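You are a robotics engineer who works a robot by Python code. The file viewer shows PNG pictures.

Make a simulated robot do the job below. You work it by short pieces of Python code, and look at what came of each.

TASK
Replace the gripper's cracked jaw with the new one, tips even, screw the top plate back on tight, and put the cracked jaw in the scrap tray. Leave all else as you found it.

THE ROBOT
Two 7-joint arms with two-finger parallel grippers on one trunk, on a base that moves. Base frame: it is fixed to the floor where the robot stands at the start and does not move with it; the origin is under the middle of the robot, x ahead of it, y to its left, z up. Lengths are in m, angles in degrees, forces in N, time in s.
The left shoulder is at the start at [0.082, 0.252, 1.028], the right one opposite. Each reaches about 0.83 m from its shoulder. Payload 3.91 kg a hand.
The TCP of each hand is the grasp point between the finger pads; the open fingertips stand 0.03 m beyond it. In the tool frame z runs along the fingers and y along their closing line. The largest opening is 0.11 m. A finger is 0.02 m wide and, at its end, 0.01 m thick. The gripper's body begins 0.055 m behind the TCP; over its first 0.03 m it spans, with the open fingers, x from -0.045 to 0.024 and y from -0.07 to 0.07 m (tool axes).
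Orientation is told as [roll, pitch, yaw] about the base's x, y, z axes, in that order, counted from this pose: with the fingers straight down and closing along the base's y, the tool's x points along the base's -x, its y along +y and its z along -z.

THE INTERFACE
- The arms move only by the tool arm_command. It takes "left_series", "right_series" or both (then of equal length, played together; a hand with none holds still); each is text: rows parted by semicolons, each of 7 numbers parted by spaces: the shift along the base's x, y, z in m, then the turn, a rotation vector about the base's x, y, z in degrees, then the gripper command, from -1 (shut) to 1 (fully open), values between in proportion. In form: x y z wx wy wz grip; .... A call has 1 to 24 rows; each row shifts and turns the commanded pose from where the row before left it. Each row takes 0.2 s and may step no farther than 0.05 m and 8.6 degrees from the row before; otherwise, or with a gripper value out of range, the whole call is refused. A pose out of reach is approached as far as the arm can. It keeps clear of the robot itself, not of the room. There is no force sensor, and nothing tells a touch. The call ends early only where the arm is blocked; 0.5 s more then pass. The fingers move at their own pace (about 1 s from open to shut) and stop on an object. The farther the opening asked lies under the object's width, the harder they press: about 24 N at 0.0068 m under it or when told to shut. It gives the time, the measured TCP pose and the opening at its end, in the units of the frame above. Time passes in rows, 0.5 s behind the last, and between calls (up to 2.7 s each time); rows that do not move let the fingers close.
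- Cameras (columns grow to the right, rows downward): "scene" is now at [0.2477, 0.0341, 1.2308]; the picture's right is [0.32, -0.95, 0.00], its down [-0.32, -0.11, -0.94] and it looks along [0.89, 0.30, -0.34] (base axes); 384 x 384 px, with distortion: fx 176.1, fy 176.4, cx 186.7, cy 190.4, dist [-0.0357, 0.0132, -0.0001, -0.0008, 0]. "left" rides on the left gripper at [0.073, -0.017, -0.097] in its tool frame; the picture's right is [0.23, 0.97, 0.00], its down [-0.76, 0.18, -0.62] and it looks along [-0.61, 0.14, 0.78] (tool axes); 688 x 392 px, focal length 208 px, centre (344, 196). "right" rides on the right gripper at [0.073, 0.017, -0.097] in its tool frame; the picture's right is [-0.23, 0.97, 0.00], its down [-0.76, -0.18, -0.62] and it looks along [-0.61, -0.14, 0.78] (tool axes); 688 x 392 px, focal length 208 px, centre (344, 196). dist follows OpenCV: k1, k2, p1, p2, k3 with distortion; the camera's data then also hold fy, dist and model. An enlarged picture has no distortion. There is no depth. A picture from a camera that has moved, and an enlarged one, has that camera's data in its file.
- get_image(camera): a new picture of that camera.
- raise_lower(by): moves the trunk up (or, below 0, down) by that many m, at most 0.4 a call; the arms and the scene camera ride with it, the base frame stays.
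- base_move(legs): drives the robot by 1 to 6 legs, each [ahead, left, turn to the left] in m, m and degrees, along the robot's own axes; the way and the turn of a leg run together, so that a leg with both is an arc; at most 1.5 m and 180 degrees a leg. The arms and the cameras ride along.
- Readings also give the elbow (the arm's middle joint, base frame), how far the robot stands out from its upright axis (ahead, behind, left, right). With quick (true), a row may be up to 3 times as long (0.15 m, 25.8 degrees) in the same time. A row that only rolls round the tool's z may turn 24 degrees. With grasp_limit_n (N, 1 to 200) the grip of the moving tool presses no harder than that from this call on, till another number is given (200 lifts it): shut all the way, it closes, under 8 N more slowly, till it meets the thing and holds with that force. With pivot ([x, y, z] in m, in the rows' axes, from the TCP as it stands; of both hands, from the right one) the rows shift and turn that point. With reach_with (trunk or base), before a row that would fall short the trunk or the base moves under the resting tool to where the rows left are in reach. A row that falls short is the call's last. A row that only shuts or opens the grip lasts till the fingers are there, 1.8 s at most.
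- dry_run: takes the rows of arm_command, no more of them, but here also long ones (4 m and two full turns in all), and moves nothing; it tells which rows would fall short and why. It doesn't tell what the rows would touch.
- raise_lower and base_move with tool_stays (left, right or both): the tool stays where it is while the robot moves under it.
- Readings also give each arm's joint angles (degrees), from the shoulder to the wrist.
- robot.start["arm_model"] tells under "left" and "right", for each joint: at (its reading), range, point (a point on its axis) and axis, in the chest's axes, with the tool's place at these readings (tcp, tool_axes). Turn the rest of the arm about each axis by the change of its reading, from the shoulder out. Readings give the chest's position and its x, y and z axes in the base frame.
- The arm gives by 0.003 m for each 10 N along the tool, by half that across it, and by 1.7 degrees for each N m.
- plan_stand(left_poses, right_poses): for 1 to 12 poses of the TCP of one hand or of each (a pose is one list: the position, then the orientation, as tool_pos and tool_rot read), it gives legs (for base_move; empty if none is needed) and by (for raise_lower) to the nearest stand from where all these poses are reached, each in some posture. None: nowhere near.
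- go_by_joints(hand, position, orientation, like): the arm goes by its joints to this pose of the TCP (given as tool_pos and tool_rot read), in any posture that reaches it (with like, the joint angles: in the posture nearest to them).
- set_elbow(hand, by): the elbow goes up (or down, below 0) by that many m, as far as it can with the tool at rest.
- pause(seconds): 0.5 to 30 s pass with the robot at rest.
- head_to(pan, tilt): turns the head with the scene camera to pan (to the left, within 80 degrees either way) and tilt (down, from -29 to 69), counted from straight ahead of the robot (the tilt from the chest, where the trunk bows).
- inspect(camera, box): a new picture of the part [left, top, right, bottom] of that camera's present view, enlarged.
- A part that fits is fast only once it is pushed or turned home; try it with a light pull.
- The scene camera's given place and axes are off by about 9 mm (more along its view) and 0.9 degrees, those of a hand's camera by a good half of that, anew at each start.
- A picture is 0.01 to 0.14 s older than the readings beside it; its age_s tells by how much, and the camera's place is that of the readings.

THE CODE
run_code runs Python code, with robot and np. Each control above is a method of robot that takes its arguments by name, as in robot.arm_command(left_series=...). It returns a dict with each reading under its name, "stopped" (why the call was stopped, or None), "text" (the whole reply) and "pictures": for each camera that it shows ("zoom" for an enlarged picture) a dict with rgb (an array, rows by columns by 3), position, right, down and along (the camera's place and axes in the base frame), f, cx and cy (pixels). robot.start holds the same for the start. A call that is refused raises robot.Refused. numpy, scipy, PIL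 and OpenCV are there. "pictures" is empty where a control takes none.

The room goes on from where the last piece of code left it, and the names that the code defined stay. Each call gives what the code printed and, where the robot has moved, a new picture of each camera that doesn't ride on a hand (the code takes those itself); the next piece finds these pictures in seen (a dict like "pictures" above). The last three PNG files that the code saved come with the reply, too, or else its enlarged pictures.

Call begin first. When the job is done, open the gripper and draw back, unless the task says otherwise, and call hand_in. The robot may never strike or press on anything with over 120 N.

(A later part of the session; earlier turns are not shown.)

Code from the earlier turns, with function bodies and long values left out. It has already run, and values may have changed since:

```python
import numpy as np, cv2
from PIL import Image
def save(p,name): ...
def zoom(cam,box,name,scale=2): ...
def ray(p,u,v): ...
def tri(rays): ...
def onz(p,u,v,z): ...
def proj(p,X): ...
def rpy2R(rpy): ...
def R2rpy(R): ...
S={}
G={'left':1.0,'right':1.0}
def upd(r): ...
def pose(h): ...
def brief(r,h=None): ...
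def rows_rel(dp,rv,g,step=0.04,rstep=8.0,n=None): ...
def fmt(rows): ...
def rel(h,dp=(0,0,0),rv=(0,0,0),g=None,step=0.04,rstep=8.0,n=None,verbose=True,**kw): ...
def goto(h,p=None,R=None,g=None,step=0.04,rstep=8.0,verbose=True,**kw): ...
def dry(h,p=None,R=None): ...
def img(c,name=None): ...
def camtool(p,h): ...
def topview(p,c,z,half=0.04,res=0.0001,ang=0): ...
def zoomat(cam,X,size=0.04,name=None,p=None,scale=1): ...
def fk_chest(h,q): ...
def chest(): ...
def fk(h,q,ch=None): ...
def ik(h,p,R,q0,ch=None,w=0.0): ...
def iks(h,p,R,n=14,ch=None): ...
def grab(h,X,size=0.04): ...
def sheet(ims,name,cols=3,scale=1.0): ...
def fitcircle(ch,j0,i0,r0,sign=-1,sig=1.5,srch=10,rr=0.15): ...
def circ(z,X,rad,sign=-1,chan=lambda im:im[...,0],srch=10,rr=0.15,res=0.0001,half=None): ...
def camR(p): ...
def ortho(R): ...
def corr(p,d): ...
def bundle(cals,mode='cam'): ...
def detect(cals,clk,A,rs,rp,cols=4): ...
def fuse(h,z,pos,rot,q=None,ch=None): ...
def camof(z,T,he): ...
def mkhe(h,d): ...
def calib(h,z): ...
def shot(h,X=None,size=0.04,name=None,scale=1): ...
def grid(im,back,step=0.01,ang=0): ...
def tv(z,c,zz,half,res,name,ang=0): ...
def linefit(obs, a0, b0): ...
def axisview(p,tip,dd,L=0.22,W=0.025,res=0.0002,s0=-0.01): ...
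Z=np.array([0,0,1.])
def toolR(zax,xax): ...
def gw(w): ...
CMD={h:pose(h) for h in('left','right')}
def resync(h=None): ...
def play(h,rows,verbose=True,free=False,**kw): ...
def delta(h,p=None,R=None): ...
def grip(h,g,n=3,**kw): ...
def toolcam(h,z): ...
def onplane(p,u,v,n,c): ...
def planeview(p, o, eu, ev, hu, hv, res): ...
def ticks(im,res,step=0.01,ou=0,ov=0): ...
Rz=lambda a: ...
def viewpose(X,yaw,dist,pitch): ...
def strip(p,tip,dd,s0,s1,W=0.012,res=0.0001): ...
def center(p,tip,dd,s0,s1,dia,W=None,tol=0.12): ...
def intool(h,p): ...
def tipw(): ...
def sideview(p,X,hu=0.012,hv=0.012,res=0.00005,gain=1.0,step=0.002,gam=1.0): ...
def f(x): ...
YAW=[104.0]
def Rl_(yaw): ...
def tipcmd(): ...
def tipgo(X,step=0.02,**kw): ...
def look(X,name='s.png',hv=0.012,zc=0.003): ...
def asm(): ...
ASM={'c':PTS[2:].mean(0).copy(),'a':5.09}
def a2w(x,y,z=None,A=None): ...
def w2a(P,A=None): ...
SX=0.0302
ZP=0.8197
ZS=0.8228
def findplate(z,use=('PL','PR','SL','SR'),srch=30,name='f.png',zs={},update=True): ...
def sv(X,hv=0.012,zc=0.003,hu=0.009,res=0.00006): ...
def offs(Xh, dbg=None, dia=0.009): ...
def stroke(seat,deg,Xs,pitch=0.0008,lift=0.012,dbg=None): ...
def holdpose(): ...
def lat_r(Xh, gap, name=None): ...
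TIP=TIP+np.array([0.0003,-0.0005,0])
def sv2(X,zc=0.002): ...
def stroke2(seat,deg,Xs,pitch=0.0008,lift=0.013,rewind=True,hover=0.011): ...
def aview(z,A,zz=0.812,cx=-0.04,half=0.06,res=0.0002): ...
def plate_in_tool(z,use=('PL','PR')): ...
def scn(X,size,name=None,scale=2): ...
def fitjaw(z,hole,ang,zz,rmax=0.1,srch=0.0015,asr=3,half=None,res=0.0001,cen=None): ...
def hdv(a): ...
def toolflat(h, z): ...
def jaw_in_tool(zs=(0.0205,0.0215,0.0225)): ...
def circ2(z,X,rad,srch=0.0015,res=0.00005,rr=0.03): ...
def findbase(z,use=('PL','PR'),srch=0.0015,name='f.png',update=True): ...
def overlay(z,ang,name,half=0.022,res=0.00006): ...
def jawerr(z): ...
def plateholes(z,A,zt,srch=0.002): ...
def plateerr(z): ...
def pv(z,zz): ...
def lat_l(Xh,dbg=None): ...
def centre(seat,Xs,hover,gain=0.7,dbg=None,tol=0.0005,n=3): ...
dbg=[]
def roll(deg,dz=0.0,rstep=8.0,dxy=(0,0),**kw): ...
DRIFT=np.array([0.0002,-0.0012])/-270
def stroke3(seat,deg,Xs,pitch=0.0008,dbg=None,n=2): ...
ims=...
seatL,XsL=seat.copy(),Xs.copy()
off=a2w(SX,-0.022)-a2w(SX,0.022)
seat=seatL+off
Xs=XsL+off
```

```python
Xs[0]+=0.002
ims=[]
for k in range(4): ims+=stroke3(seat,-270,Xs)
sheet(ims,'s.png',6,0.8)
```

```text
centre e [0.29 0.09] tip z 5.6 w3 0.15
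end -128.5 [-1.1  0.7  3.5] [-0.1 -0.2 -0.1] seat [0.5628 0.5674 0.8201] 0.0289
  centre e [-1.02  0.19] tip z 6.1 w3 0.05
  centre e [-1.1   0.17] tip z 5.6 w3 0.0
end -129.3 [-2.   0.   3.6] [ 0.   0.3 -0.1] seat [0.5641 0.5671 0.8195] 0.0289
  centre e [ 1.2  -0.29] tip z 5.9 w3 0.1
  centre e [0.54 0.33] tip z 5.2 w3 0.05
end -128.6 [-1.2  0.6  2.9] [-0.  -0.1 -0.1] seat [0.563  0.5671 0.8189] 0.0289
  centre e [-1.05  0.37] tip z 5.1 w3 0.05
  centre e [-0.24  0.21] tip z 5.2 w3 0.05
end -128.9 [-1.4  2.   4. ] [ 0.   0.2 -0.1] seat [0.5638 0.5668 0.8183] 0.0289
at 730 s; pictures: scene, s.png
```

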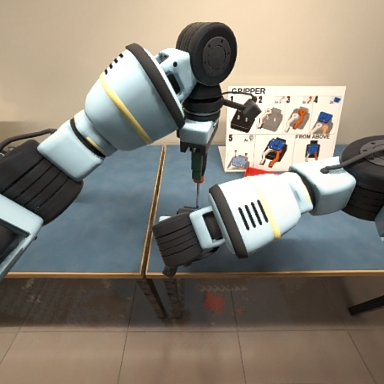

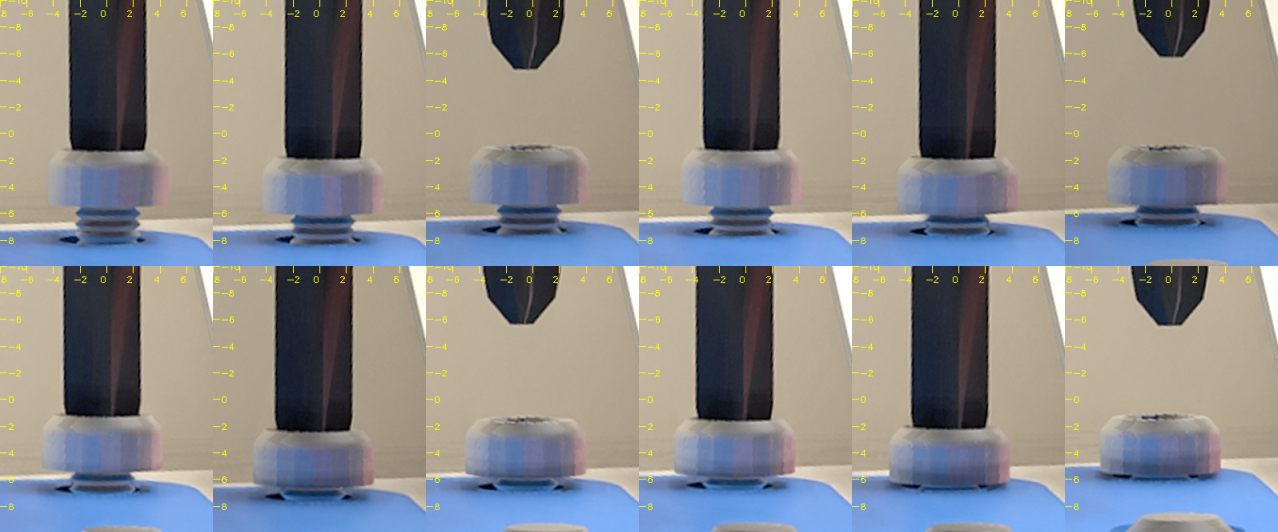

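```python
print(S['left_joint angles'],S['left_elbow'],S['chest position'])
if S['left_elbow'][2]<1.08:
    r=upd(robot.set_elbow(hand='left',by=float(1.12-S['left_elbow'][2]))); print(S['left_joint angles'],S['left_elbow'],S['left_tool_pos'],CMD['left'][0])
centre(seat,Xs,0.004,n=3,gain=0.6,tol=0.0006)
seat[2]=ZS+0.0003-0.0032-0.0045
tipgo(seat+Z*0.009,verbose=False,step=0.003); tipgo(seat,step=0.002)
def tstep(deg,n,Xs,lim=0.7):
    ims=[]
    for k in range(n):
        r=roll(deg,dz=0.0008*deg/360*0.5,dxy=DRIFT*deg,rstep=4,verbose=False)
        print(YAW[0],'e',np.round(r['e']*1e3,1),'er',r['er'].round(2),'open',S['left_opening'],S['right_opening'],'Rrot',S['right_tool_rot'])
        zr=shot('right',Xs+Z*0.002,0.02); im=sideview(zr,Xs+Z*0.002,0.006,0.008,0.00006,1.3,gam=0.7)[0]; cv2.putText(im,'%d'%YAW[0],(30,255),0,0.6,(255,0,0),2); ims.append(im)
        if r['er'][2]>lim or r['bad']: break
    return ims
ims=tstep(-15,9,Xs); sheet(ims,'s.png',5)
```

```text
[120.5, 0.2, -61.1, 72.2, 77.9, -116.3, 140.0] [0.3804, 0.7778, 1.0429] [0.0933, 0.4748, 1.0583]
[137.0, 4.9, -86.7, 72.3, 101.9, -98.3, 140.4] [0.3663, 0.8001, 1.1282] [0.5624, 0.5673, 0.9879] [0.5643 0.566  0.9864]
  centre e [0.53 0.15] tip z 5.8 w3 0.05
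left [0.563, 0.5669, 0.9765] [0.0, 0.3, 85.4] open 0.0289 q [134.3, 5.4, -87.2, 73.5, 100.2, -96.8, 140.8]
     meas-cmd mm [-0.9  1.   4.8] deg [-0.3  0.   0.4]
70 e [-1.3  1.8  6. ] er [-0.26 -0.12  0.4 ] open 0.0289 0.0759 Rrot [0.1, -41.7, 5.9]
55 e [-1.5  1.9  6. ] er [-0.25 -0.19  0.6 ] open 0.0289 0.0759 Rrot [0.0, -41.8, 5.9]
40 e [-1.9  1.4  5.4] er [-0.15 -0.13  0.4 ] open 0.0289 0.0759 Rrot [0.0, -41.8, 5.9]
25 e [-1.9  1.5  5.4] er [-0.32 -0.26  0.4 ] open 0.0289 0.0759 Rrot [0.0, -41.7, 5.9]
10 e [-0.9  2.1  6.1] er [-0.39 -0.07  0.4 ] open 0.0289 0.0759 Rrot [0.0, -41.7, 5.9]
-5 e [-1.3  1.1  3.9] er [-0.12 -0.19  0.3 ] open 0.0289 0.0759 Rrot [0.0, -41.7, 5.9]
-20 e [-1.6  0.9  3.9] er [-0.2  -0.25  0.4 ] open 0.0289 0.0759 Rrot [0.0, -41.8, 5.9]
-35 e [-1.4  0.6  3.8] er [ 0.11 -0.2   0.4 ] open 0.0289 0.0759 Rrot [0.1, -41.8, 5.9]
-50 e [-1.4  0.1  3.9] er [ 0.13 -0.15  0.2 ] open 0.0289 0.0759 Rrot [0.0, -41.8, 5.9]
at 745 s; pictures: scene, s.png
```

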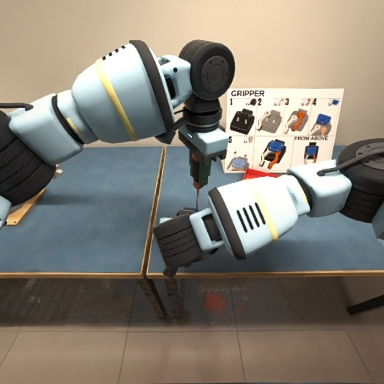

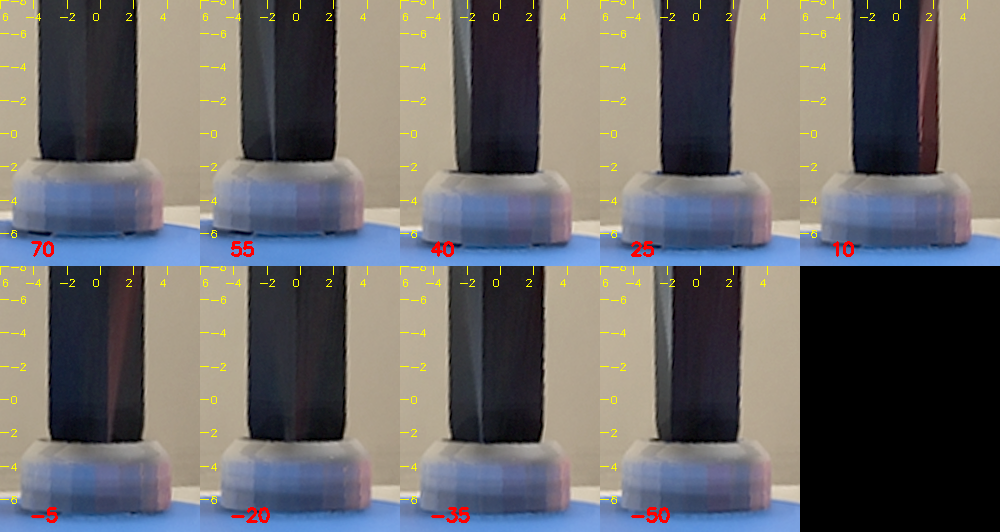

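```python
ims=tstep(-15,9,Xs,lim=0.95); sheet(ims,'s.png',5)
zl=shot('left',Xs,0.043); t=topview(zl,Xs,Xs[2],0.01,0.00004,YAW[0])[0]; Image.fromarray((255*np.clip(t/255*1.3,0,1)**0.7).astype(np.uint8)).save('t.png')
```

```text
-65 e [-1.2  0.2  3.9] er [ 0.18 -0.14  0.3 ] open 0.0289 0.0759 Rrot [0.0, -41.7, 5.9]
-80 e [-1.1  0.4  3.8] er [ 0.02 -0.1   0.6 ] open 0.0289 0.0759 Rrot [0.0, -41.7, 5.9]
-95 e [-1.2  0.5  3.8] er [-0.01 -0.1   0.1 ] open 0.0289 0.0759 Rrot [0.1, -41.8, 5.9]
-110 e [-1.4  0.6  3.8] er [ 0.06 -0.13  0.2 ] open 0.0289 0.0759 Rrot [0.0, -41.8, 5.9]
-125 e [-0.9  0.3  4.9] er [ 0.36 -0.01  0.3 ] open 0.0289 0.0759 Rrot [0.1, -41.7, 5.9]
-140 e [-1.1 -0.2  5.7] er [0.15 0.13 0.4 ] open 0.0289 0.0759 Rrot [0.0, -41.7, 5.9]
-155 e [-1.2  0.1  5.7] er [0.01 0.22 0.3 ] open 0.0289 0.0759 Rrot [0.0, -41.7, 5.9]
-170 e [0.6 0.2 5.9] er [0.05 0.31 0.1 ] open 0.0289 0.0759 Rrot [0.0, -41.7, 5.9]
-185 e [-0.1  0.7  4.7] er [0.22 0.18 0.3 ] open 0.0289 0.0759 Rrot [0.1, -41.8, 5.9]
at 755 s; pictures: scene, s.png, t.png
```

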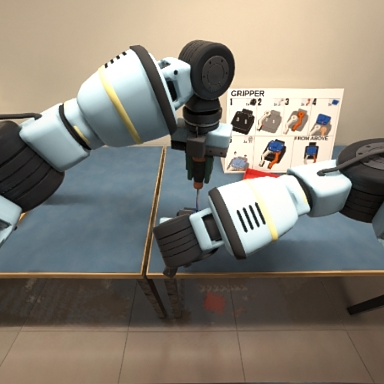

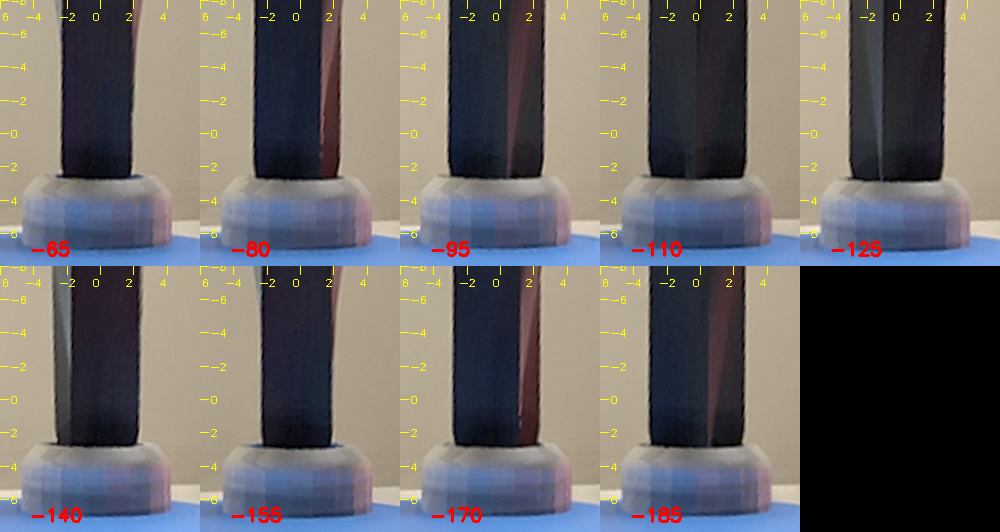

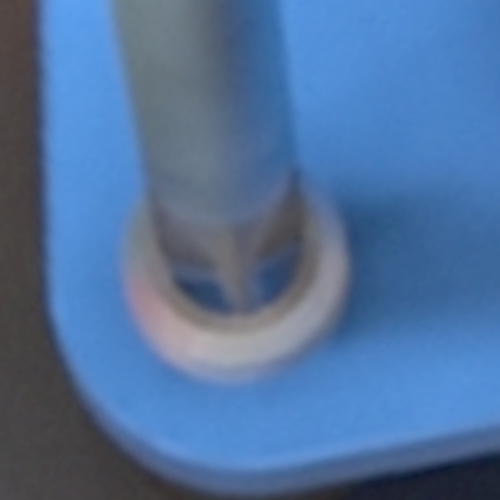

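```python
def rewind(to=85):
    rel('left',[0,0,0.013],step=0.004,verbose=False)
    d=to-YAW[0]; rel('left',rv=[0,0,d],rstep=22,verbose=False,free=True); YAW[0]=to
    if S['left_elbow'][2]<1.08: upd(robot.set_elbow(hand='left',by=float(1.12-S['left_elbow'][2])))
rewind(); Xs[2]=ZS+0.0003
centre(seat,Xs,0.004,n=3,gain=0.6,tol=0.0006)
seat[2]=ZS-0.0032-0.0045
tipgo(seat+Z*0.009,verbose=False,step=0.003); tipgo(seat,step=0.002)
ims=tstep(-12,15,Xs,lim=0.9); sheet(ims,'s.png',6)
```

```text
centre e [ 0.2 -0.1] tip z 3.6 w3 0.05
left [0.5635, 0.5661, 0.9775] [0.1, -0.2, 85.4] open 0.0289 q [127.1, 3.8, -75.1, 73.3, 89.6, -105.9, 141.5]
     meas-cmd mm [-0.3  0.1  6.1] deg [0.2 0.1 0.4]
73 e [-0.1 -1.   4.1] er [ 0.1  -0.03  0.2 ] open 0.0289 0.0759 Rrot [0.1, -41.8, 5.9]
61 e [-0.4 -0.8  4.2] er [ 0.26 -0.14  0.4 ] open 0.0289 0.0759 Rrot [0.2, -41.7, 5.8]
49 e [ 0.2 -0.4  4.2] er [0.13 0.15 0.2 ] open 0.0289 0.0759 Rrot [0.0, -41.7, 5.9]
37 e [-1.6  0.6  5.2] er [ 0.2 -0.1  0.7] open 0.0289 0.0759 Rrot [0.0, -41.8, 5.9]
25 e [-2.   0.6  5.2] er [ 0.22 -0.23  0.4 ] open 0.0289 0.0759 Rrot [0.1, -41.8, 5.8]
13 e [-1.8  0.8  5.2] er [-0.03 -0.32  0.8 ] open 0.0289 0.0759 Rrot [0.1, -41.8, 5.8]
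1 e [-1.6  0.9  5.2] er [ 0.2 -0.1  0.6] open 0.0289 0.0759 Rrot [0.0, -41.8, 5.8]
-11 e [-1.3  0.4  5.2] er [ 0.2  -0.04  0.5 ] open 0.0289 0.0759 Rrot [0.0, -41.8, 5.6]
-23 e [-0.3  0.3  5.1] er [-0.04 -0.09  0.8 ] open 0.0289 0.0759 Rrot [0.1, -41.8, 5.6]
-35 e [-0.8 -0.3  5.1] er [ 0.27 -0.31  0.7 ] open 0.0289 0.0759 Rrot [0.0, -41.8, 5.6]
-47 e [-0.5  0.1  5.1] er [ 0.06 -0.21  0.8 ] open 0.0289 0.0759 Rrot [0.0, -41.7, 5.6]
-59 e [-0.8 -0.3  5.2] er [ 0.1  -0.17  0.8 ] open 0.0289 0.0759 Rrot [0.0, -41.8, 5.5]
-71 e [-0.5 -0.2  5.2] er [ 0.16 -0.16  0.6 ] open 0.0289 0.0759 Rrot [0.0, -41.7, 5.5]
-83 e [-0.7 -0.6  5.1] er [ 0.32 -0.16  1.1 ] open 0.0289 0.0759 Rrot [0.0, -41.8, 5.5]
at 776 s; pictures: scene, s.png
```

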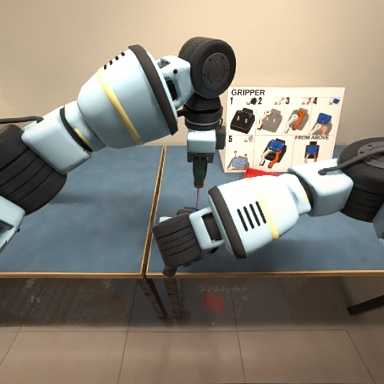

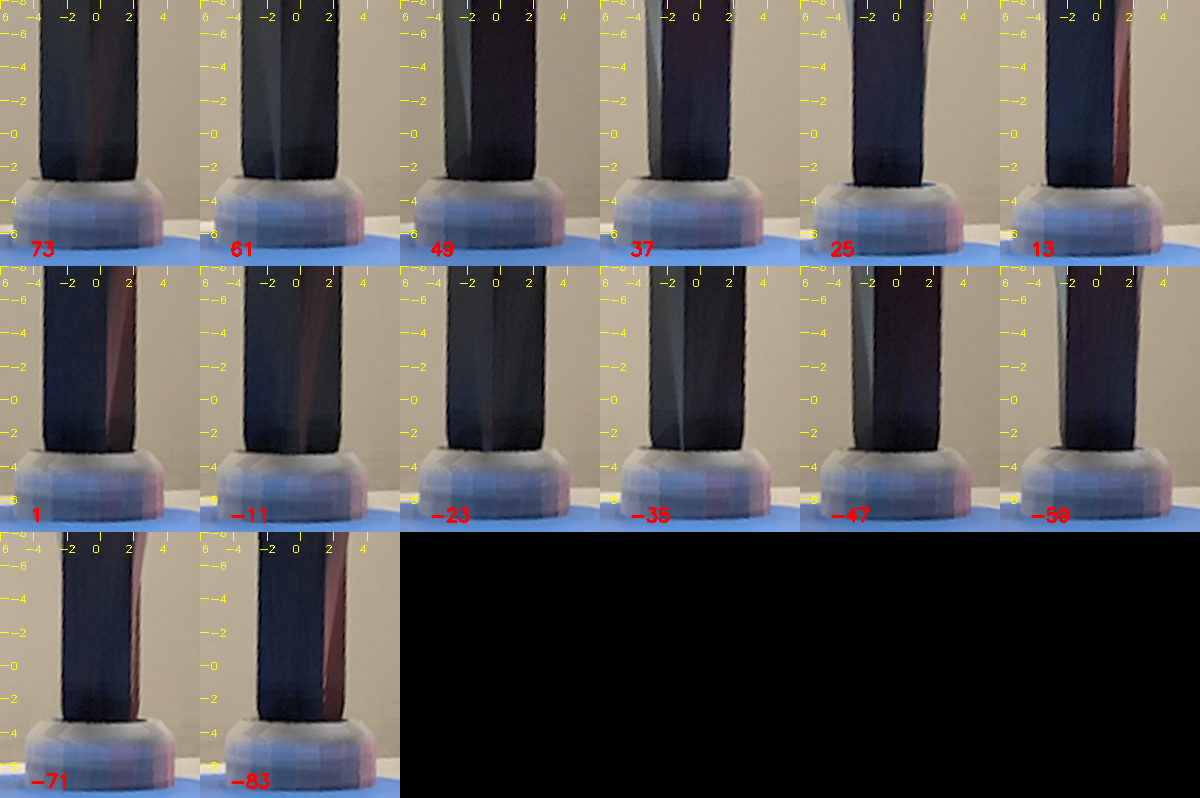

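```python
ims=tstep(-8,5,Xs,lim=1.3); sheet(ims,'s.png',6)
zl=shot('left',Xs,0.043); t=topview(zl,Xs,Xs[2],0.01,0.00004,YAW[0])[0]; Image.fromarray((255*np.clip(t/255*1.3,0,1)**0.7).astype(np.uint8)).save('t.png')
```

```text
-91 e [-0.6 -0.7  5.2] er [ 0.2 -0.2  0.8] open 0.0289 0.0759 Rrot [0.1, -41.8, 5.5]
-99 e [-0.9 -0.4  5.1] er [ 0.17 -0.23  0.8 ] open 0.0289 0.0759 Rrot [0.0, -41.7, 5.4]
-107 e [-0.9 -0.7  5.1] er [ 0.23 -0.28  1.1 ] open 0.0289 0.0759 Rrot [0.0, -41.7, 5.4]
-115 e [-0.8 -0.4  5.1] er [ 0.23 -0.22  0.9 ] open 0.0289 0.0759 Rrot [0.0, -41.7, 5.4]
-123 e [-1.   0.2  6. ] er [0.05 0.08 1.1 ] open 0.0289 0.0759 Rrot [0.1, -41.6, 5.3]
at 780 s; pictures: scene, s.png, t.png
```

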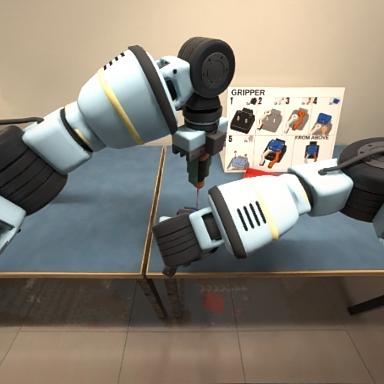

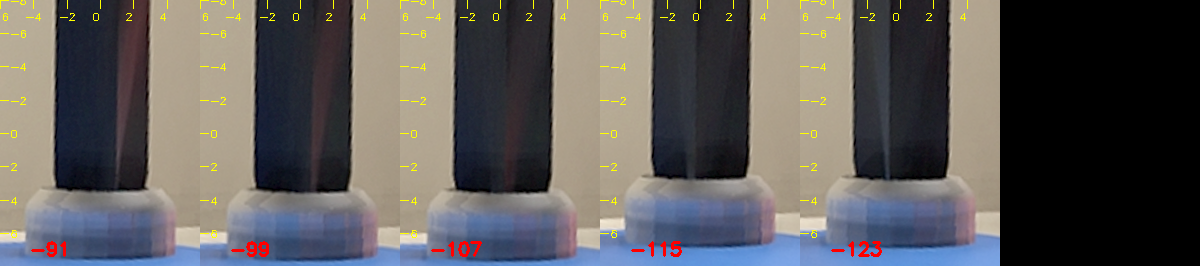

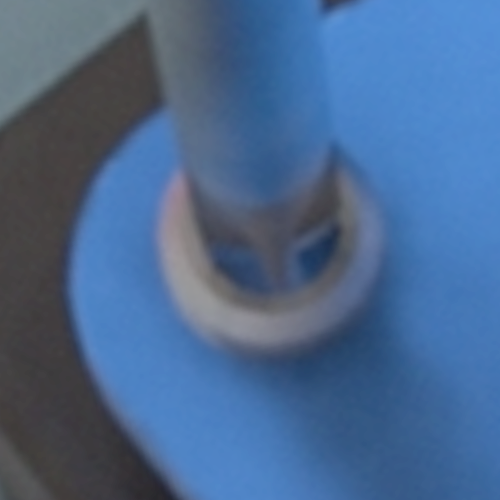

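```python
roll(2,verbose=False)
seatR,XsR=seat.copy(),Xs.copy()
rewind()
tipgo(seat+Z*0.028,step=0.008,verbose=False)
seat,Xs=seatL.copy(),XsL.copy(); Xs[0]+=0.001
tipgo(seat+Z*0.025,step=0.012,free=True,verbose=False); tipgo(seat+Z*0.011,step=0.005,free=True)
centre(seat,Xs,0.004,n=3,gain=0.6,tol=0.0006)
seat[2]=ZS+0.0006-0.0032-0.004
tipgo(seat+Z*0.009,verbose=False,step=0.003); tipgo(seat,step=0.002)
ims=tstep(-45,6,Xs,lim=0.9); sheet(ims,'s.png',6)
```

```text
left [0.5592, 0.6114, 0.9858] [0.1, -0.1, 85.3] open 0.0289 q [136.0, 11.5, -83.6, 77.4, 100.0, -101.1, 139.3]
     meas-cmd mm [0.3 1.  0.8] deg [0.1 0.1 0.3]
  centre e [0.08 0.04] tip z 4.0 w3 -0.25
left [0.5582, 0.6098, 0.977] [0.0, -0.2, 84.9] open 0.0289 q [135.1, 11.6, -83.8, 78.1, 99.2, -100.6, 139.1]
     meas-cmd mm [-0.6 -0.6  4.5] deg [ 0.2 -0.  -0.1]
40 e [-1.1 -0.7  4.2] er [ 0.32 -0.38  0.2 ] open 0.0289 0.0759 Rrot [0.0, -41.8, 5.7]
-5 e [-0.9 -0.9  4.1] er [ 0.27 -0.32  0.2 ] open 0.0289 0.0759 Rrot [0.0, -41.9, 5.6]
-50 e [-0.9 -1.4  2.8] er [ 0.45 -0.54 -0.1 ] open 0.0289 0.0759 Rrot [-0.2, -41.7, 5.8]
-95 e [ 0.9 -1.   4.3] er [ 0.3  -0.03  0.2 ] open 0.0289 0.0759 Rrot [-0.1, -41.8, 5.7]
-140 e [-0.9 -1.9  4. ] er [ 0.55 -0.19  0.  ] open 0.0289 0.0759 Rrot [-0.1, -41.8, 5.7]
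-185 e [ 0.2 -0.5  3.7] er [ 0.07 -0.31 -0.1 ] open 0.0289 0.076 Rrot [-0.1, -41.7, 5.7]
at 807 s; pictures: scene, s.png
```

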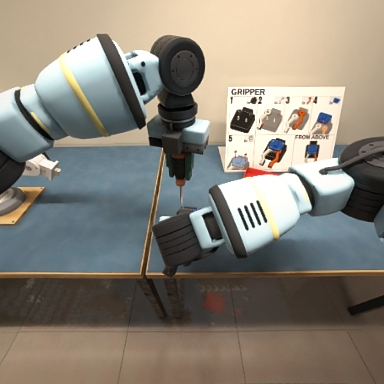

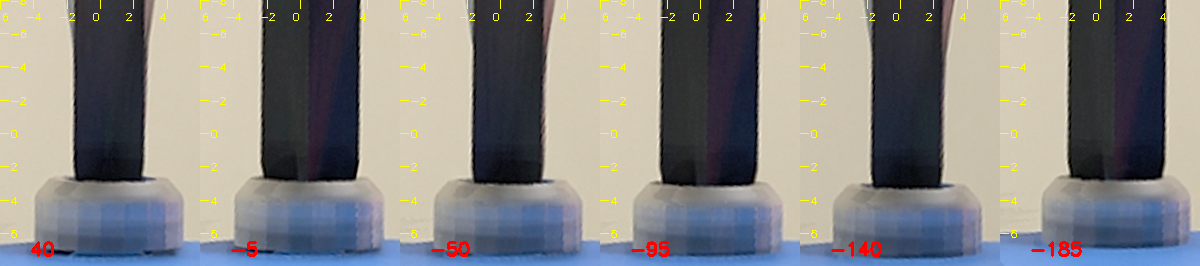

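```python
rewind(); Xs[2]=ZS+0.0003
centre(seat,Xs,0.004,n=3,gain=0.6,tol=0.0006)
seat[2]=ZS-0.0032-0.0047
tipgo(seat+Z*0.009,verbose=False,step=0.003); tipgo(seat,step=0.002)
ims=tstep(-16,13,Xs,lim=1.1); sheet(ims,'s.png',6)
zl=shot('left',Xs,0.043); t=topview(zl,Xs,Xs[2],0.01,0.00004,YAW[0])[0]; Image.fromarray((255*np.clip(t/255*1.3,0,1)**0.7).astype(np.uint8)).save('t.png')
```

```text
centre e [ 0.62 -0.34] tip z 3.5 w3 -0.05
  centre e [-0.52 -0.83] tip z 4.6 w3 -0.05
  centre e [-0.36 -0.28] tip z 4.0 w3 -0.05
left [0.5579, 0.611, 0.9763] [-0.2, 0.0, 85.1] open 0.0289 q [128.0, 11.1, -76.5, 78.7, 92.0, -105.0, 139.8]
     meas-cmd mm [-1.1 -0.3  5.1] deg [-0.  -0.2  0.1]
69 e [-1.2 -0.7  3.5] er [-0.01 -0.32  0.1 ] open 0.0289 0.0759 Rrot [0.0, -41.6, 5.8]
53 e [-1.  -0.4  3.5] er [-0.1 -0.3  0.3] open 0.0289 0.0759 Rrot [0.0, -41.6, 5.8]
37 e [-0.4 -0.4  4.2] er [-0.12 -0.34  0.2 ] open 0.0289 0.0759 Rrot [0.0, -41.6, 5.8]
21 e [-0.7 -0.6  4.2] er [-0.04 -0.45  0.3 ] open 0.0289 0.0759 Rrot [0.0, -41.6, 5.7]
5 e [-0.2 -0.3  4.2] er [-0.16 -0.42  0.3 ] open 0.0289 0.0759 Rrot [0.0, -41.6, 5.7]
-11 e [ 0.4 -0.7  4.2] er [-0.02 -0.1   0.1 ] open 0.0289 0.0759 Rrot [0.1, -41.7, 5.6]
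-27 e [ 0.  -0.7  4.2] er [-0.14 -0.27  0.2 ] open 0.0289 0.076 Rrot [-0.1, -41.6, 5.6]
-43 e [ 0.3 -0.9  4.1] er [-0.21 -0.08  0.3 ] open 0.0289 0.0759 Rrot [-0.1, -41.7, 5.6]
-59 e [ 0.4 -1.1  4.2] er [-0.17 -0.1   0.4 ] open 0.0289 0.0759 Rrot [-0.1, -41.5, 5.5]
-75 e [-0.2 -1.5  4.2] er [ 0.01 -0.41  0.5 ] open 0.0289 0.0759 Rrot [-0.1, -41.5, 5.5]
-91 e [-0.3 -1.3  4.2] er [-0.1 -0.2  0.7] open 0.0289 0.0759 Rrot [-0.1, -41.8, 5.5]
-107 e [-0.2 -1.5  4.2] er [ 0.04 -0.22  0.5 ] open 0.0289 0.0759 Rrot [-0.1, -41.6, 5.4]
-123 e [-0.5 -3.   4.9] er [ 0.34 -0.22  0.4 ] open 0.0289 0.0759 Rrot [0.0, -41.6, 5.4]
at 830 s; pictures: scene, s.png, t.png
```

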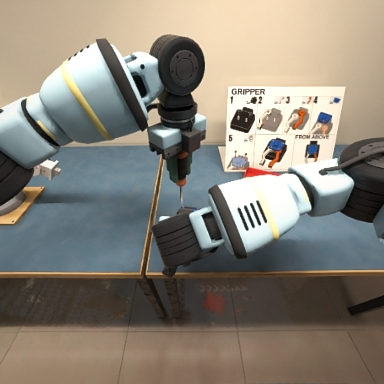

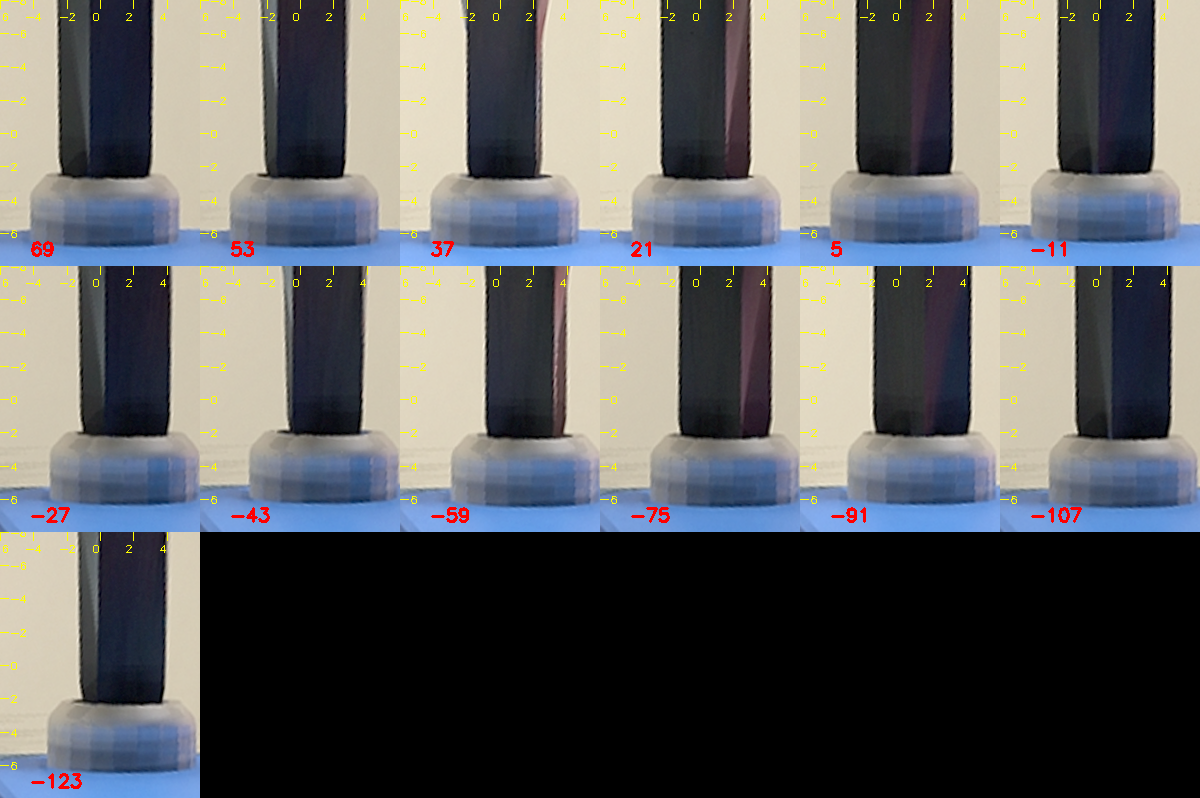

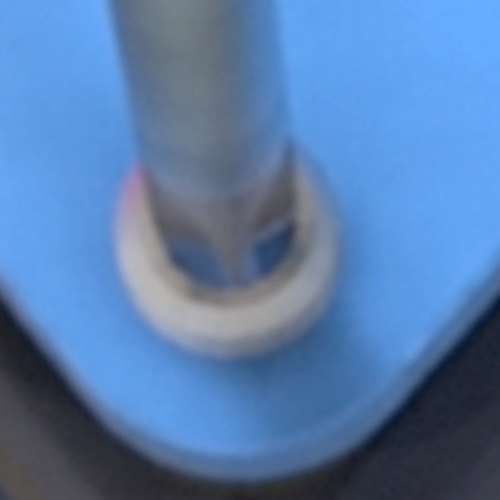

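```python
ims=tstep(-8,3,Xs,lim=1.1)
roll(2,verbose=False)
rel('left',[0,0,0.016],step=0.004)
Xl=a2w(SX,0.022,ZS)
zr=shot('right',Xl,0.02); a,eu=sideview(zr,Xl+Z*0.003,0.014,0.012,0.00005,1.3,gam=0.7); print(zr['position'])
Xr=a2w(SX,-0.022,ZS)
zr=shot('right',Xr,0.02); b,eu=sideview(zr,Xr+Z*0.003,0.014,0.012,0.00005,1.3,gam=0.7)
sheet([a,b],'s.png',2)
zr=shot('right',a2w(SX,0,0.82),0.018); Image.fromarray(sideview(zr,a2w(SX,0,0.82),0.034,0.016,0.00006,1.3,gam=0.7)[0]).save('t.png')
```

```text
-131 e [-0.5 -2.4  4.9] er [ 0.09 -0.21  0.6 ] open 0.0289 0.0759 Rrot [0.0, -41.6, 5.3]
-139 e [-2.1 -1.4  4.4] er [-0.08 -0.21  0.6 ] open 0.0289 0.0759 Rrot [0.0, -41.6, 5.3]
-147 e [-1.  -1.4  6.8] er [0.17 0.11 0.5 ] open 0.0289 0.0759 Rrot [-0.1, -41.6, 5.3]
left [0.5589, 0.6113, 0.9892] [0.0, 0.0, -145.0] open 0.0289 q [128.2, 10.4, -74.3, 77.6, 91.5, -107.3, -90.5]
     meas-cmd mm [-0.1 -0.5  2.3] deg [ 0.  0. -0.]
[0.4013 0.5894 0.834 ]
at 834 s; pictures: scene, s.png, t.png
```

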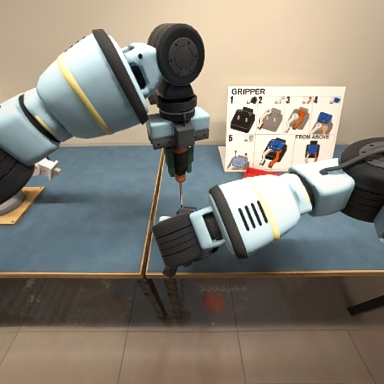

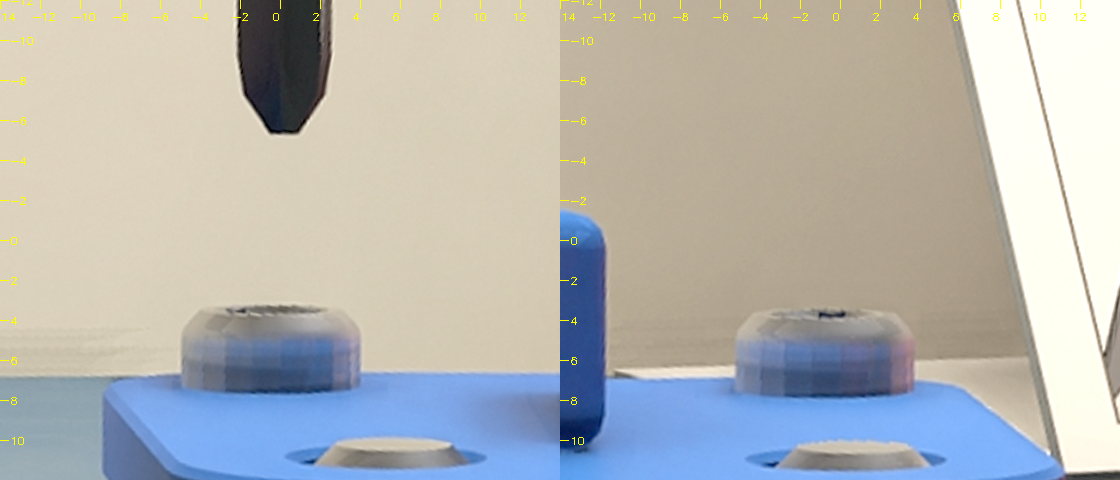

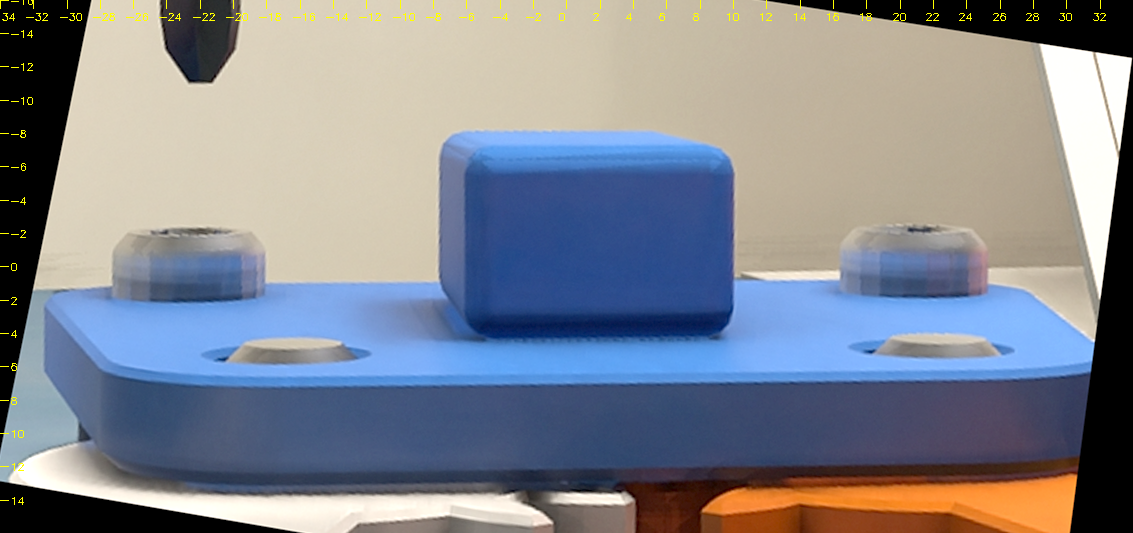

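```python
rel('left',[0,0,0.012],step=0.006,verbose=False)
d=59-YAW[0]; rel('left',rv=[0,0,d],rstep=22,verbose=False,free=True); YAW[0]=59
if S['left_elbow'][2]<1.08: upd(robot.set_elbow(hand='left',by=float(1.12-S['left_elbow'][2])))
seat,Xs=seatR.copy(),XsR.copy()
tipgo(seat+Z*0.03,step=0.012,free=True,verbose=False); tipgo(seat+Z*0.014,step=0.005,free=True)
centre(seat,Xs,0.004,n=3,gain=0.6,tol=0.0006)
tipgo(seat+Z*0.009,verbose=False,step=0.003); tipgo(seat,step=0.002)
ims=tstep(-5,5,Xs,lim=1.3); sheet(ims,'s.png',6)
```

```text
left [0.563, 0.5652, 0.9867] [0.1, -0.2, 58.9] open 0.0289 q [143.0, 4.7, -93.2, 72.2, 108.6, -94.3, 112.8]
     meas-cmd mm [-0.4 -0.7  1.3] deg [ 0.2 -0.  -0.1]
  centre e [ 0.68 -0.88] tip z 3.3 w3 0.05
  centre e [-0.17  0.12] tip z 2.8 w3 0.05
left [0.5625, 0.5673, 0.9756] [0.2, 0.0, 59.0] open 0.0289 q [141.9, 5.0, -93.5, 72.9, 107.8, -93.7, 113.2]
     meas-cmd mm [-0.6  1.   4.2] deg [ 0.1  0.2 -0. ]
54 e [-0.2  1.2  4.2] er [0.04 0.22 0.8 ] open 0.0289 0.0759 Rrot [0.1, -41.7, 5.3]
49 e [-0.5  1.1  4.2] er [0.13 0.15 1.  ] open 0.0289 0.0759 Rrot [0.1, -41.8, 5.3]
44 e [-0.6  0.6  4.3] er [0.14 0.14 0.9 ] open 0.0289 0.0759 Rrot [0.1, -41.7, 5.3]
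39 e [-0.4  0.8  4.2] er [0.09 0.2  1.1 ] open 0.0289 0.0759 Rrot [0.0, -41.8, 5.3]
34 e [-0.5  1.1  4.2] er [-0.06  0.08  1.  ] open 0.0289 0.0759 Rrot [0.1, -41.7, 5.2]
at 846 s; pictures: scene, s.png
```

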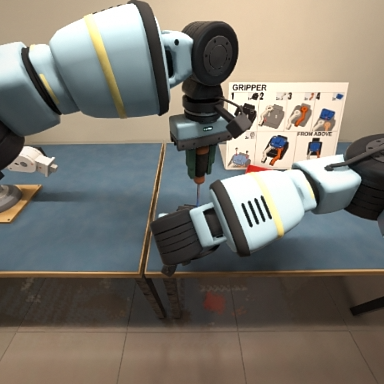

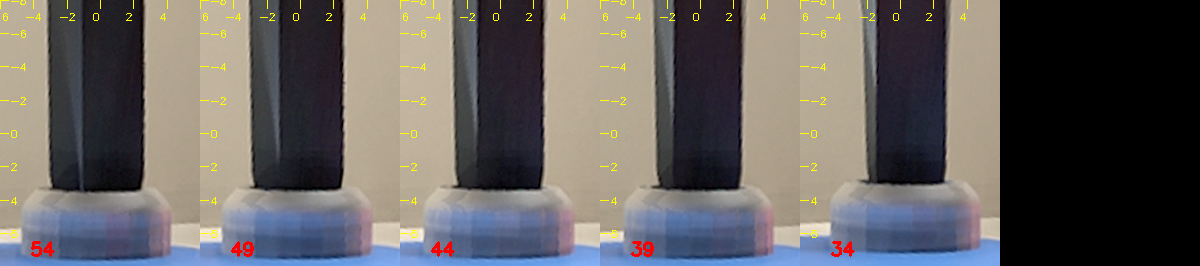

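```python
roll(2,verbose=False)
rel('left',[0,0,0.013],step=0.004); rel('left',[0,0,0.016],step=0.006,free=True)
roll(35-YAW[0],verbose=False,free=True)
seat=seatL.copy(); seat[2]=ZS-0.0032-0.0047; seat[:2]=[0.5583,0.6112]; Xs=a2w(SX,0.022,ZS)
tipgo(seat+Z*0.03,step=0.012,free=True); tipgo(seat+Z*0.014,step=0.005,free=True)
centre(seat,Xs,0.004,n=3,gain=0.6,tol=0.0006)
tipgo(seat+Z*0.009,step=0.003); tipgo(seat,step=0.002); print(S['right_tool_rot'])
ims=tstep(-5,6,Xs,lim=1.05); sheet(ims,'s.png',6)
```

```text
left [0.5628, 0.5662, 0.9836] [0.1, 0.2, 36.0] open 0.0289 q [141.3, 4.9, -91.0, 72.2, 106.6, -95.8, 90.4]
     meas-cmd mm [ 0.  -0.1 -0.8] deg [-0.   0.2 -0. ]
left [0.5613, 0.5658, 0.9988] [0.1, 0.2, 36.0] open 0.0289 q [142.4, 4.5, -90.0, 70.9, 107.3, -97.4, 89.9]
     meas-cmd mm [-1.5 -0.5 -1.6] deg [-0.   0.2 -0. ]
left [0.5583, 0.6102, 1.0008] [0.2, 0.3, 35.0] open 0.0289 q [141.8, 11.1, -89.2, 75.7, 106.4, -98.4, 87.3]
     meas-cmd mm [ 0.3 -0.2 -0.4] deg [-0.   0.4 -0. ]
left [0.5584, 0.6095, 0.9845] [0.2, 0.3, 35.0] open 0.0289 q [140.4, 11.5, -89.7, 77.0, 105.2, -97.1, 87.9]
     meas-cmd mm [ 0.4 -0.9 -0.7] deg [-0.   0.4 -0. ]
  centre e [1.22 0.54] tip z 4.6 w3 0.0
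  centre e [1.17 0.08] tip z 4.0 w3 0.0
  centre e [ 0.4  -0.05] tip z 3.9 w3 0.0
left [0.5563, 0.6107, 0.9807] [-0.1, -0.3, 35.0] open 0.0289 q [140.1, 12.1, -89.8, 78.6, 104.6, -96.5, 88.7]
     meas-cmd mm [-0.   0.7  0.5] deg [ 0.1 -0.3 -0. ]
left [0.5565, 0.6095, 0.9773] [-0.2, -0.4, 35.1] open 0.0289 q [139.5, 12.2, -89.9, 78.9, 104.1, -96.0, 88.9]
     meas-cmd mm [ 0.2 -0.5  6.1] deg [ 0.1 -0.4  0.1]
[-0.1, -41.8, 5.8]
30 e [ 0.5 -0.   6.1] er [-0.16 -0.32  0.6 ] open 0.0289 0.0759 Rrot [0.0, -41.8, 5.2]
25 e [0.8 0.4 4.5] er [-0.36 -0.4   1.1 ] open 0.0289 0.0759 Rrot [0.1, -41.7, 5.1]
at 856 s; pictures: scene, s.png
```

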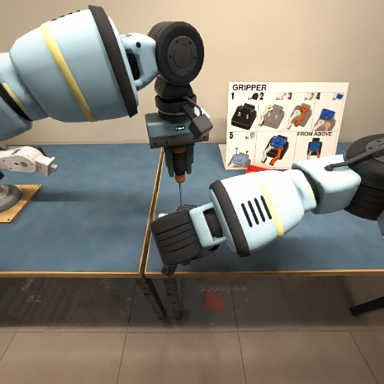

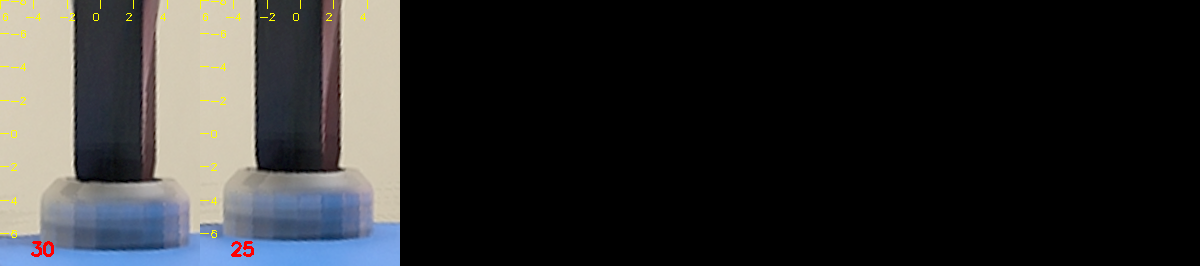

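```python
roll(2,verbose=False)
rel('left',[0,0,0.013],step=0.004,verbose=False); rel('left',[0,0,0.04],step=0.01,verbose=False)
goto('left',[0.52,0.80,1.03],[0,0,14],free=True,step=0.025); YAW[0]=14
grip('right',gw(0.082)); grip('right',1)
rel('right',[0,0,0.03],step=0.01,verbose=False); rel('right',[-0.02,0,0.04],step=0.02,verbose=False)
goto('right',a2w(0.035,0,0.89),[0,0,ASM['a']],free=True,step=0.02)
z=shot('right',a2w(0.01,0),0.045,'a.png'); findplate(z,('PL','PR','SL','SR'),srch=30,name=None)
goto('right',a2w(-0.035,0,0.90),[0,0,ASM['a']],free=True,step=0.02)
def jaws(name='t.png'):
    z=shot('right',a2w(-0.035,0,0.812),0.068); A,e=findplate(z,('PL','PR','SL','SR'),srch=20,name=None,update=False)
    A['a']=ASM['a']
    H,a_,s_,v=fitjaw(z,a2w(0,-0.016,A=A),A['a']+196,0.812,asr=5); print('orange',w2a(H,A)[:2]*1e3,a_-A['a'],s_)
    im=aview(z,A); f=im[:,::-1]; Image.fromarray(np.hstack([im,(im//2+f//2)])).save(name); return z,A
zj,Aj=jaws()
```

```text
left [0.5209, 0.8006, 1.0299] [-0.4, 0.0, 13.9] open 0.0289 q [144.0, 37.0, -86.6, 85.7, 105.3, -105.8, 51.8]
     meas-cmd mm [ 0.9  0.6 -0.1] deg [-0.4 -0.1 -0.1]
right [0.52, 0.5845, 0.8134] [-0.1, -41.8, 5.7] open 0.0817 q [126.9, 8.2, -105.7, 111.3, -131.5, 91.9, -64.4]
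     meas-cmd mm [ 0.5 -0.1 -0.1] deg [-0.1  0.2 -0.3]
right [0.52, 0.5846, 0.8133] [-0.1, -41.8, 5.7] open 0.1096 q [126.9, 8.2, -105.7, 111.3, -131.5, 91.9, -64.4]
     meas-cmd mm [ 0.5  0.  -0.2] deg [-0.1  0.2 -0.3]
right [0.565, 0.5892, 0.8895] [0.3, 0.2, 5.8] open 0.1096 q [127.0, 9.4, -85.4, 79.0, -87.9, 95.2, -102.4]
     meas-cmd mm [-0.3 -0.1 -0.5] deg [ 0.3  0.2 -0.1]
asm [0.5299 0.5857] 5.71 res mm [0.11 0.1  0.1  0.11]
right [0.4951, 0.5809, 0.9] [-0.2, 0.0, 5.8] open 0.1096 q [127.8, 11.6, -84.1, 94.5, -85.9, 96.5, -88.8]
     meas-cmd mm [-0.  -1.3  0. ] deg [-0.2 -0.   0.1]
asm [0.5305 0.5861] 5.7 res mm [0.19 0.18 0.17 0.23]
orange [  0.8746 -16.2001] 195.30185862551232 3.8046860366936417
at 869 s; pictures: scene, a.png, t.png
```

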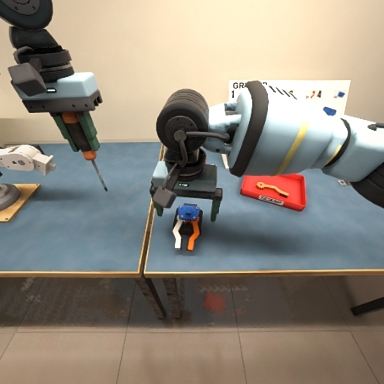

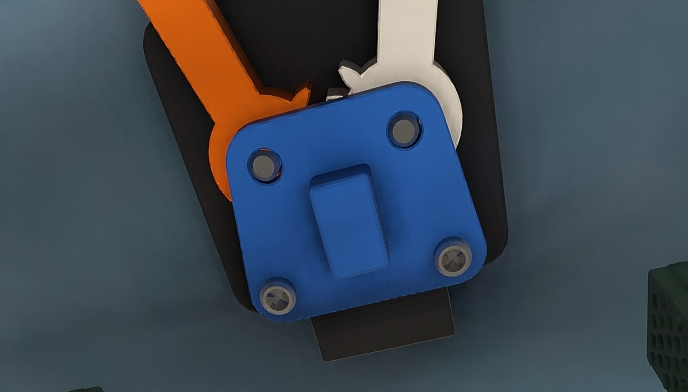

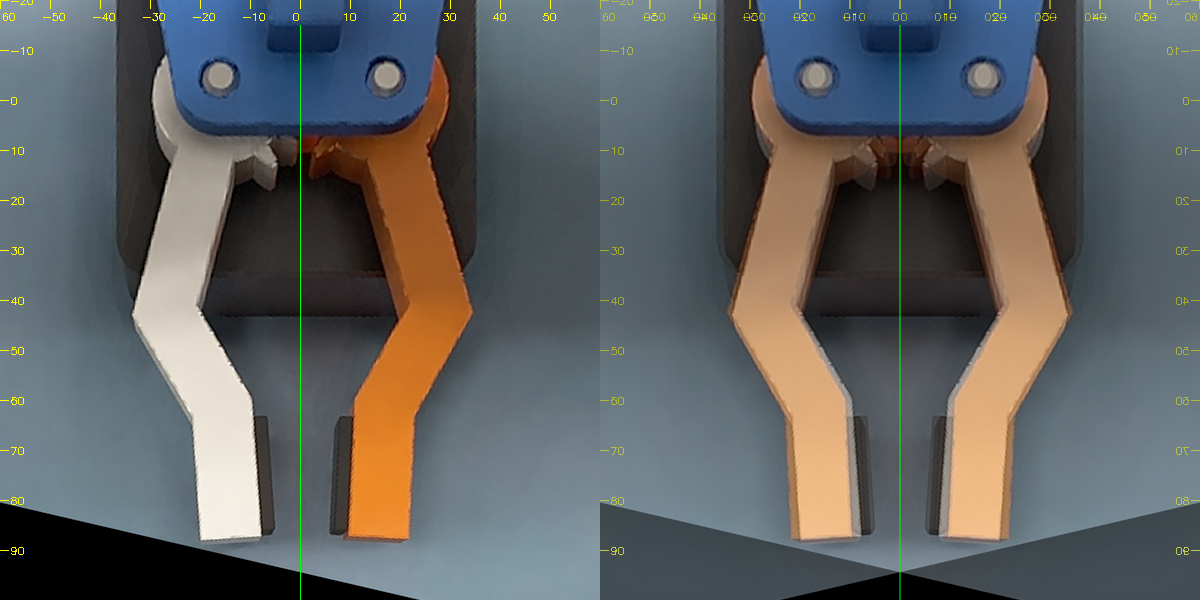

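```python
ASM['c']=np.array([0.5301,0.5859,ZP]); ASM['a']=5.7
Ps=a2w(-0.0415,0,0.8345)
goto('right',Ps+Z*0.03,[0,0,ASM['a']],g=gw(0.004),free=True,step=0.012)
grip('right',gw(0.004),n=4)
z=shot('right',a2w(-0.04,0,0.812),0.05); H,a_,s_,v=fitjaw(z,a2w(0,-0.016),ASM['a']+195.3,0.812,asr=1,srch=0.002)
p,R=z['T']; cen=H+Rz(ASM['a'])@np.array([-0.0415,0.016,0]); e=R.T@(cen-p); print(e,a_-ASM['a'])
rel('right',R[:,1]*e[1]*0.8,verbose=False)
rel('right',[0,0,-0.03],step=0.005)
shot('right',a2w(-0.045,0,0.812),0.045,'a.png')
play('right',[[0,0,0,0,0,0,gw(w)] for w in (0.008,0.008,0.012,0.012,0.016,0.016,0.016)])
z=shot('right',a2w(-0.05,0,0.812),0.048,'b.png')
Image.fromarray(aview(z,ASM)).save('t.png')
```

```text
right [0.4879, 0.5823, 0.8634] [-0.2, 0.0, 5.8] open 0.0036 q [124.5, 11.7, -86.4, 96.4, -89.1, 93.8, -87.3]
     meas-cmd mm [-0.9  0.5 -1.1] deg [-0.2 -0.   0.1]
right [0.4879, 0.5823, 0.8635] [-0.2, 0.0, 5.7] open 0.0036 q [124.5, 11.7, -86.4, 96.4, -89.1, 93.8, -87.4]
     meas-cmd mm [-0.6  0.4 -0.7] deg [-0.1 -0.  -0. ]
[-0.0021 -0.0014  0.0514] 195.20453563093054
right [0.4883, 0.5813, 0.8328] [-0.2, 0.1, 5.7] open 0.0036 q [121.9, 12.0, -88.4, 96.7, -92.0, 91.6, -87.5]
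     meas-cmd mm [-0.3  0.4 -1.4] deg [-0.1  0.1 -0. ]
right [0.4885, 0.5809, 0.8327] [-0.2, 0.1, 5.7] open 0.0156 q [121.9, 12.1, -88.4, 96.7, -92.0, 91.6, -87.5]
     meas-cmd mm [-0.1  0.  -1.5] deg [-0.1  0.1 -0. ]
at 875 s; pictures: scene, a.png, b.png, t.png
```

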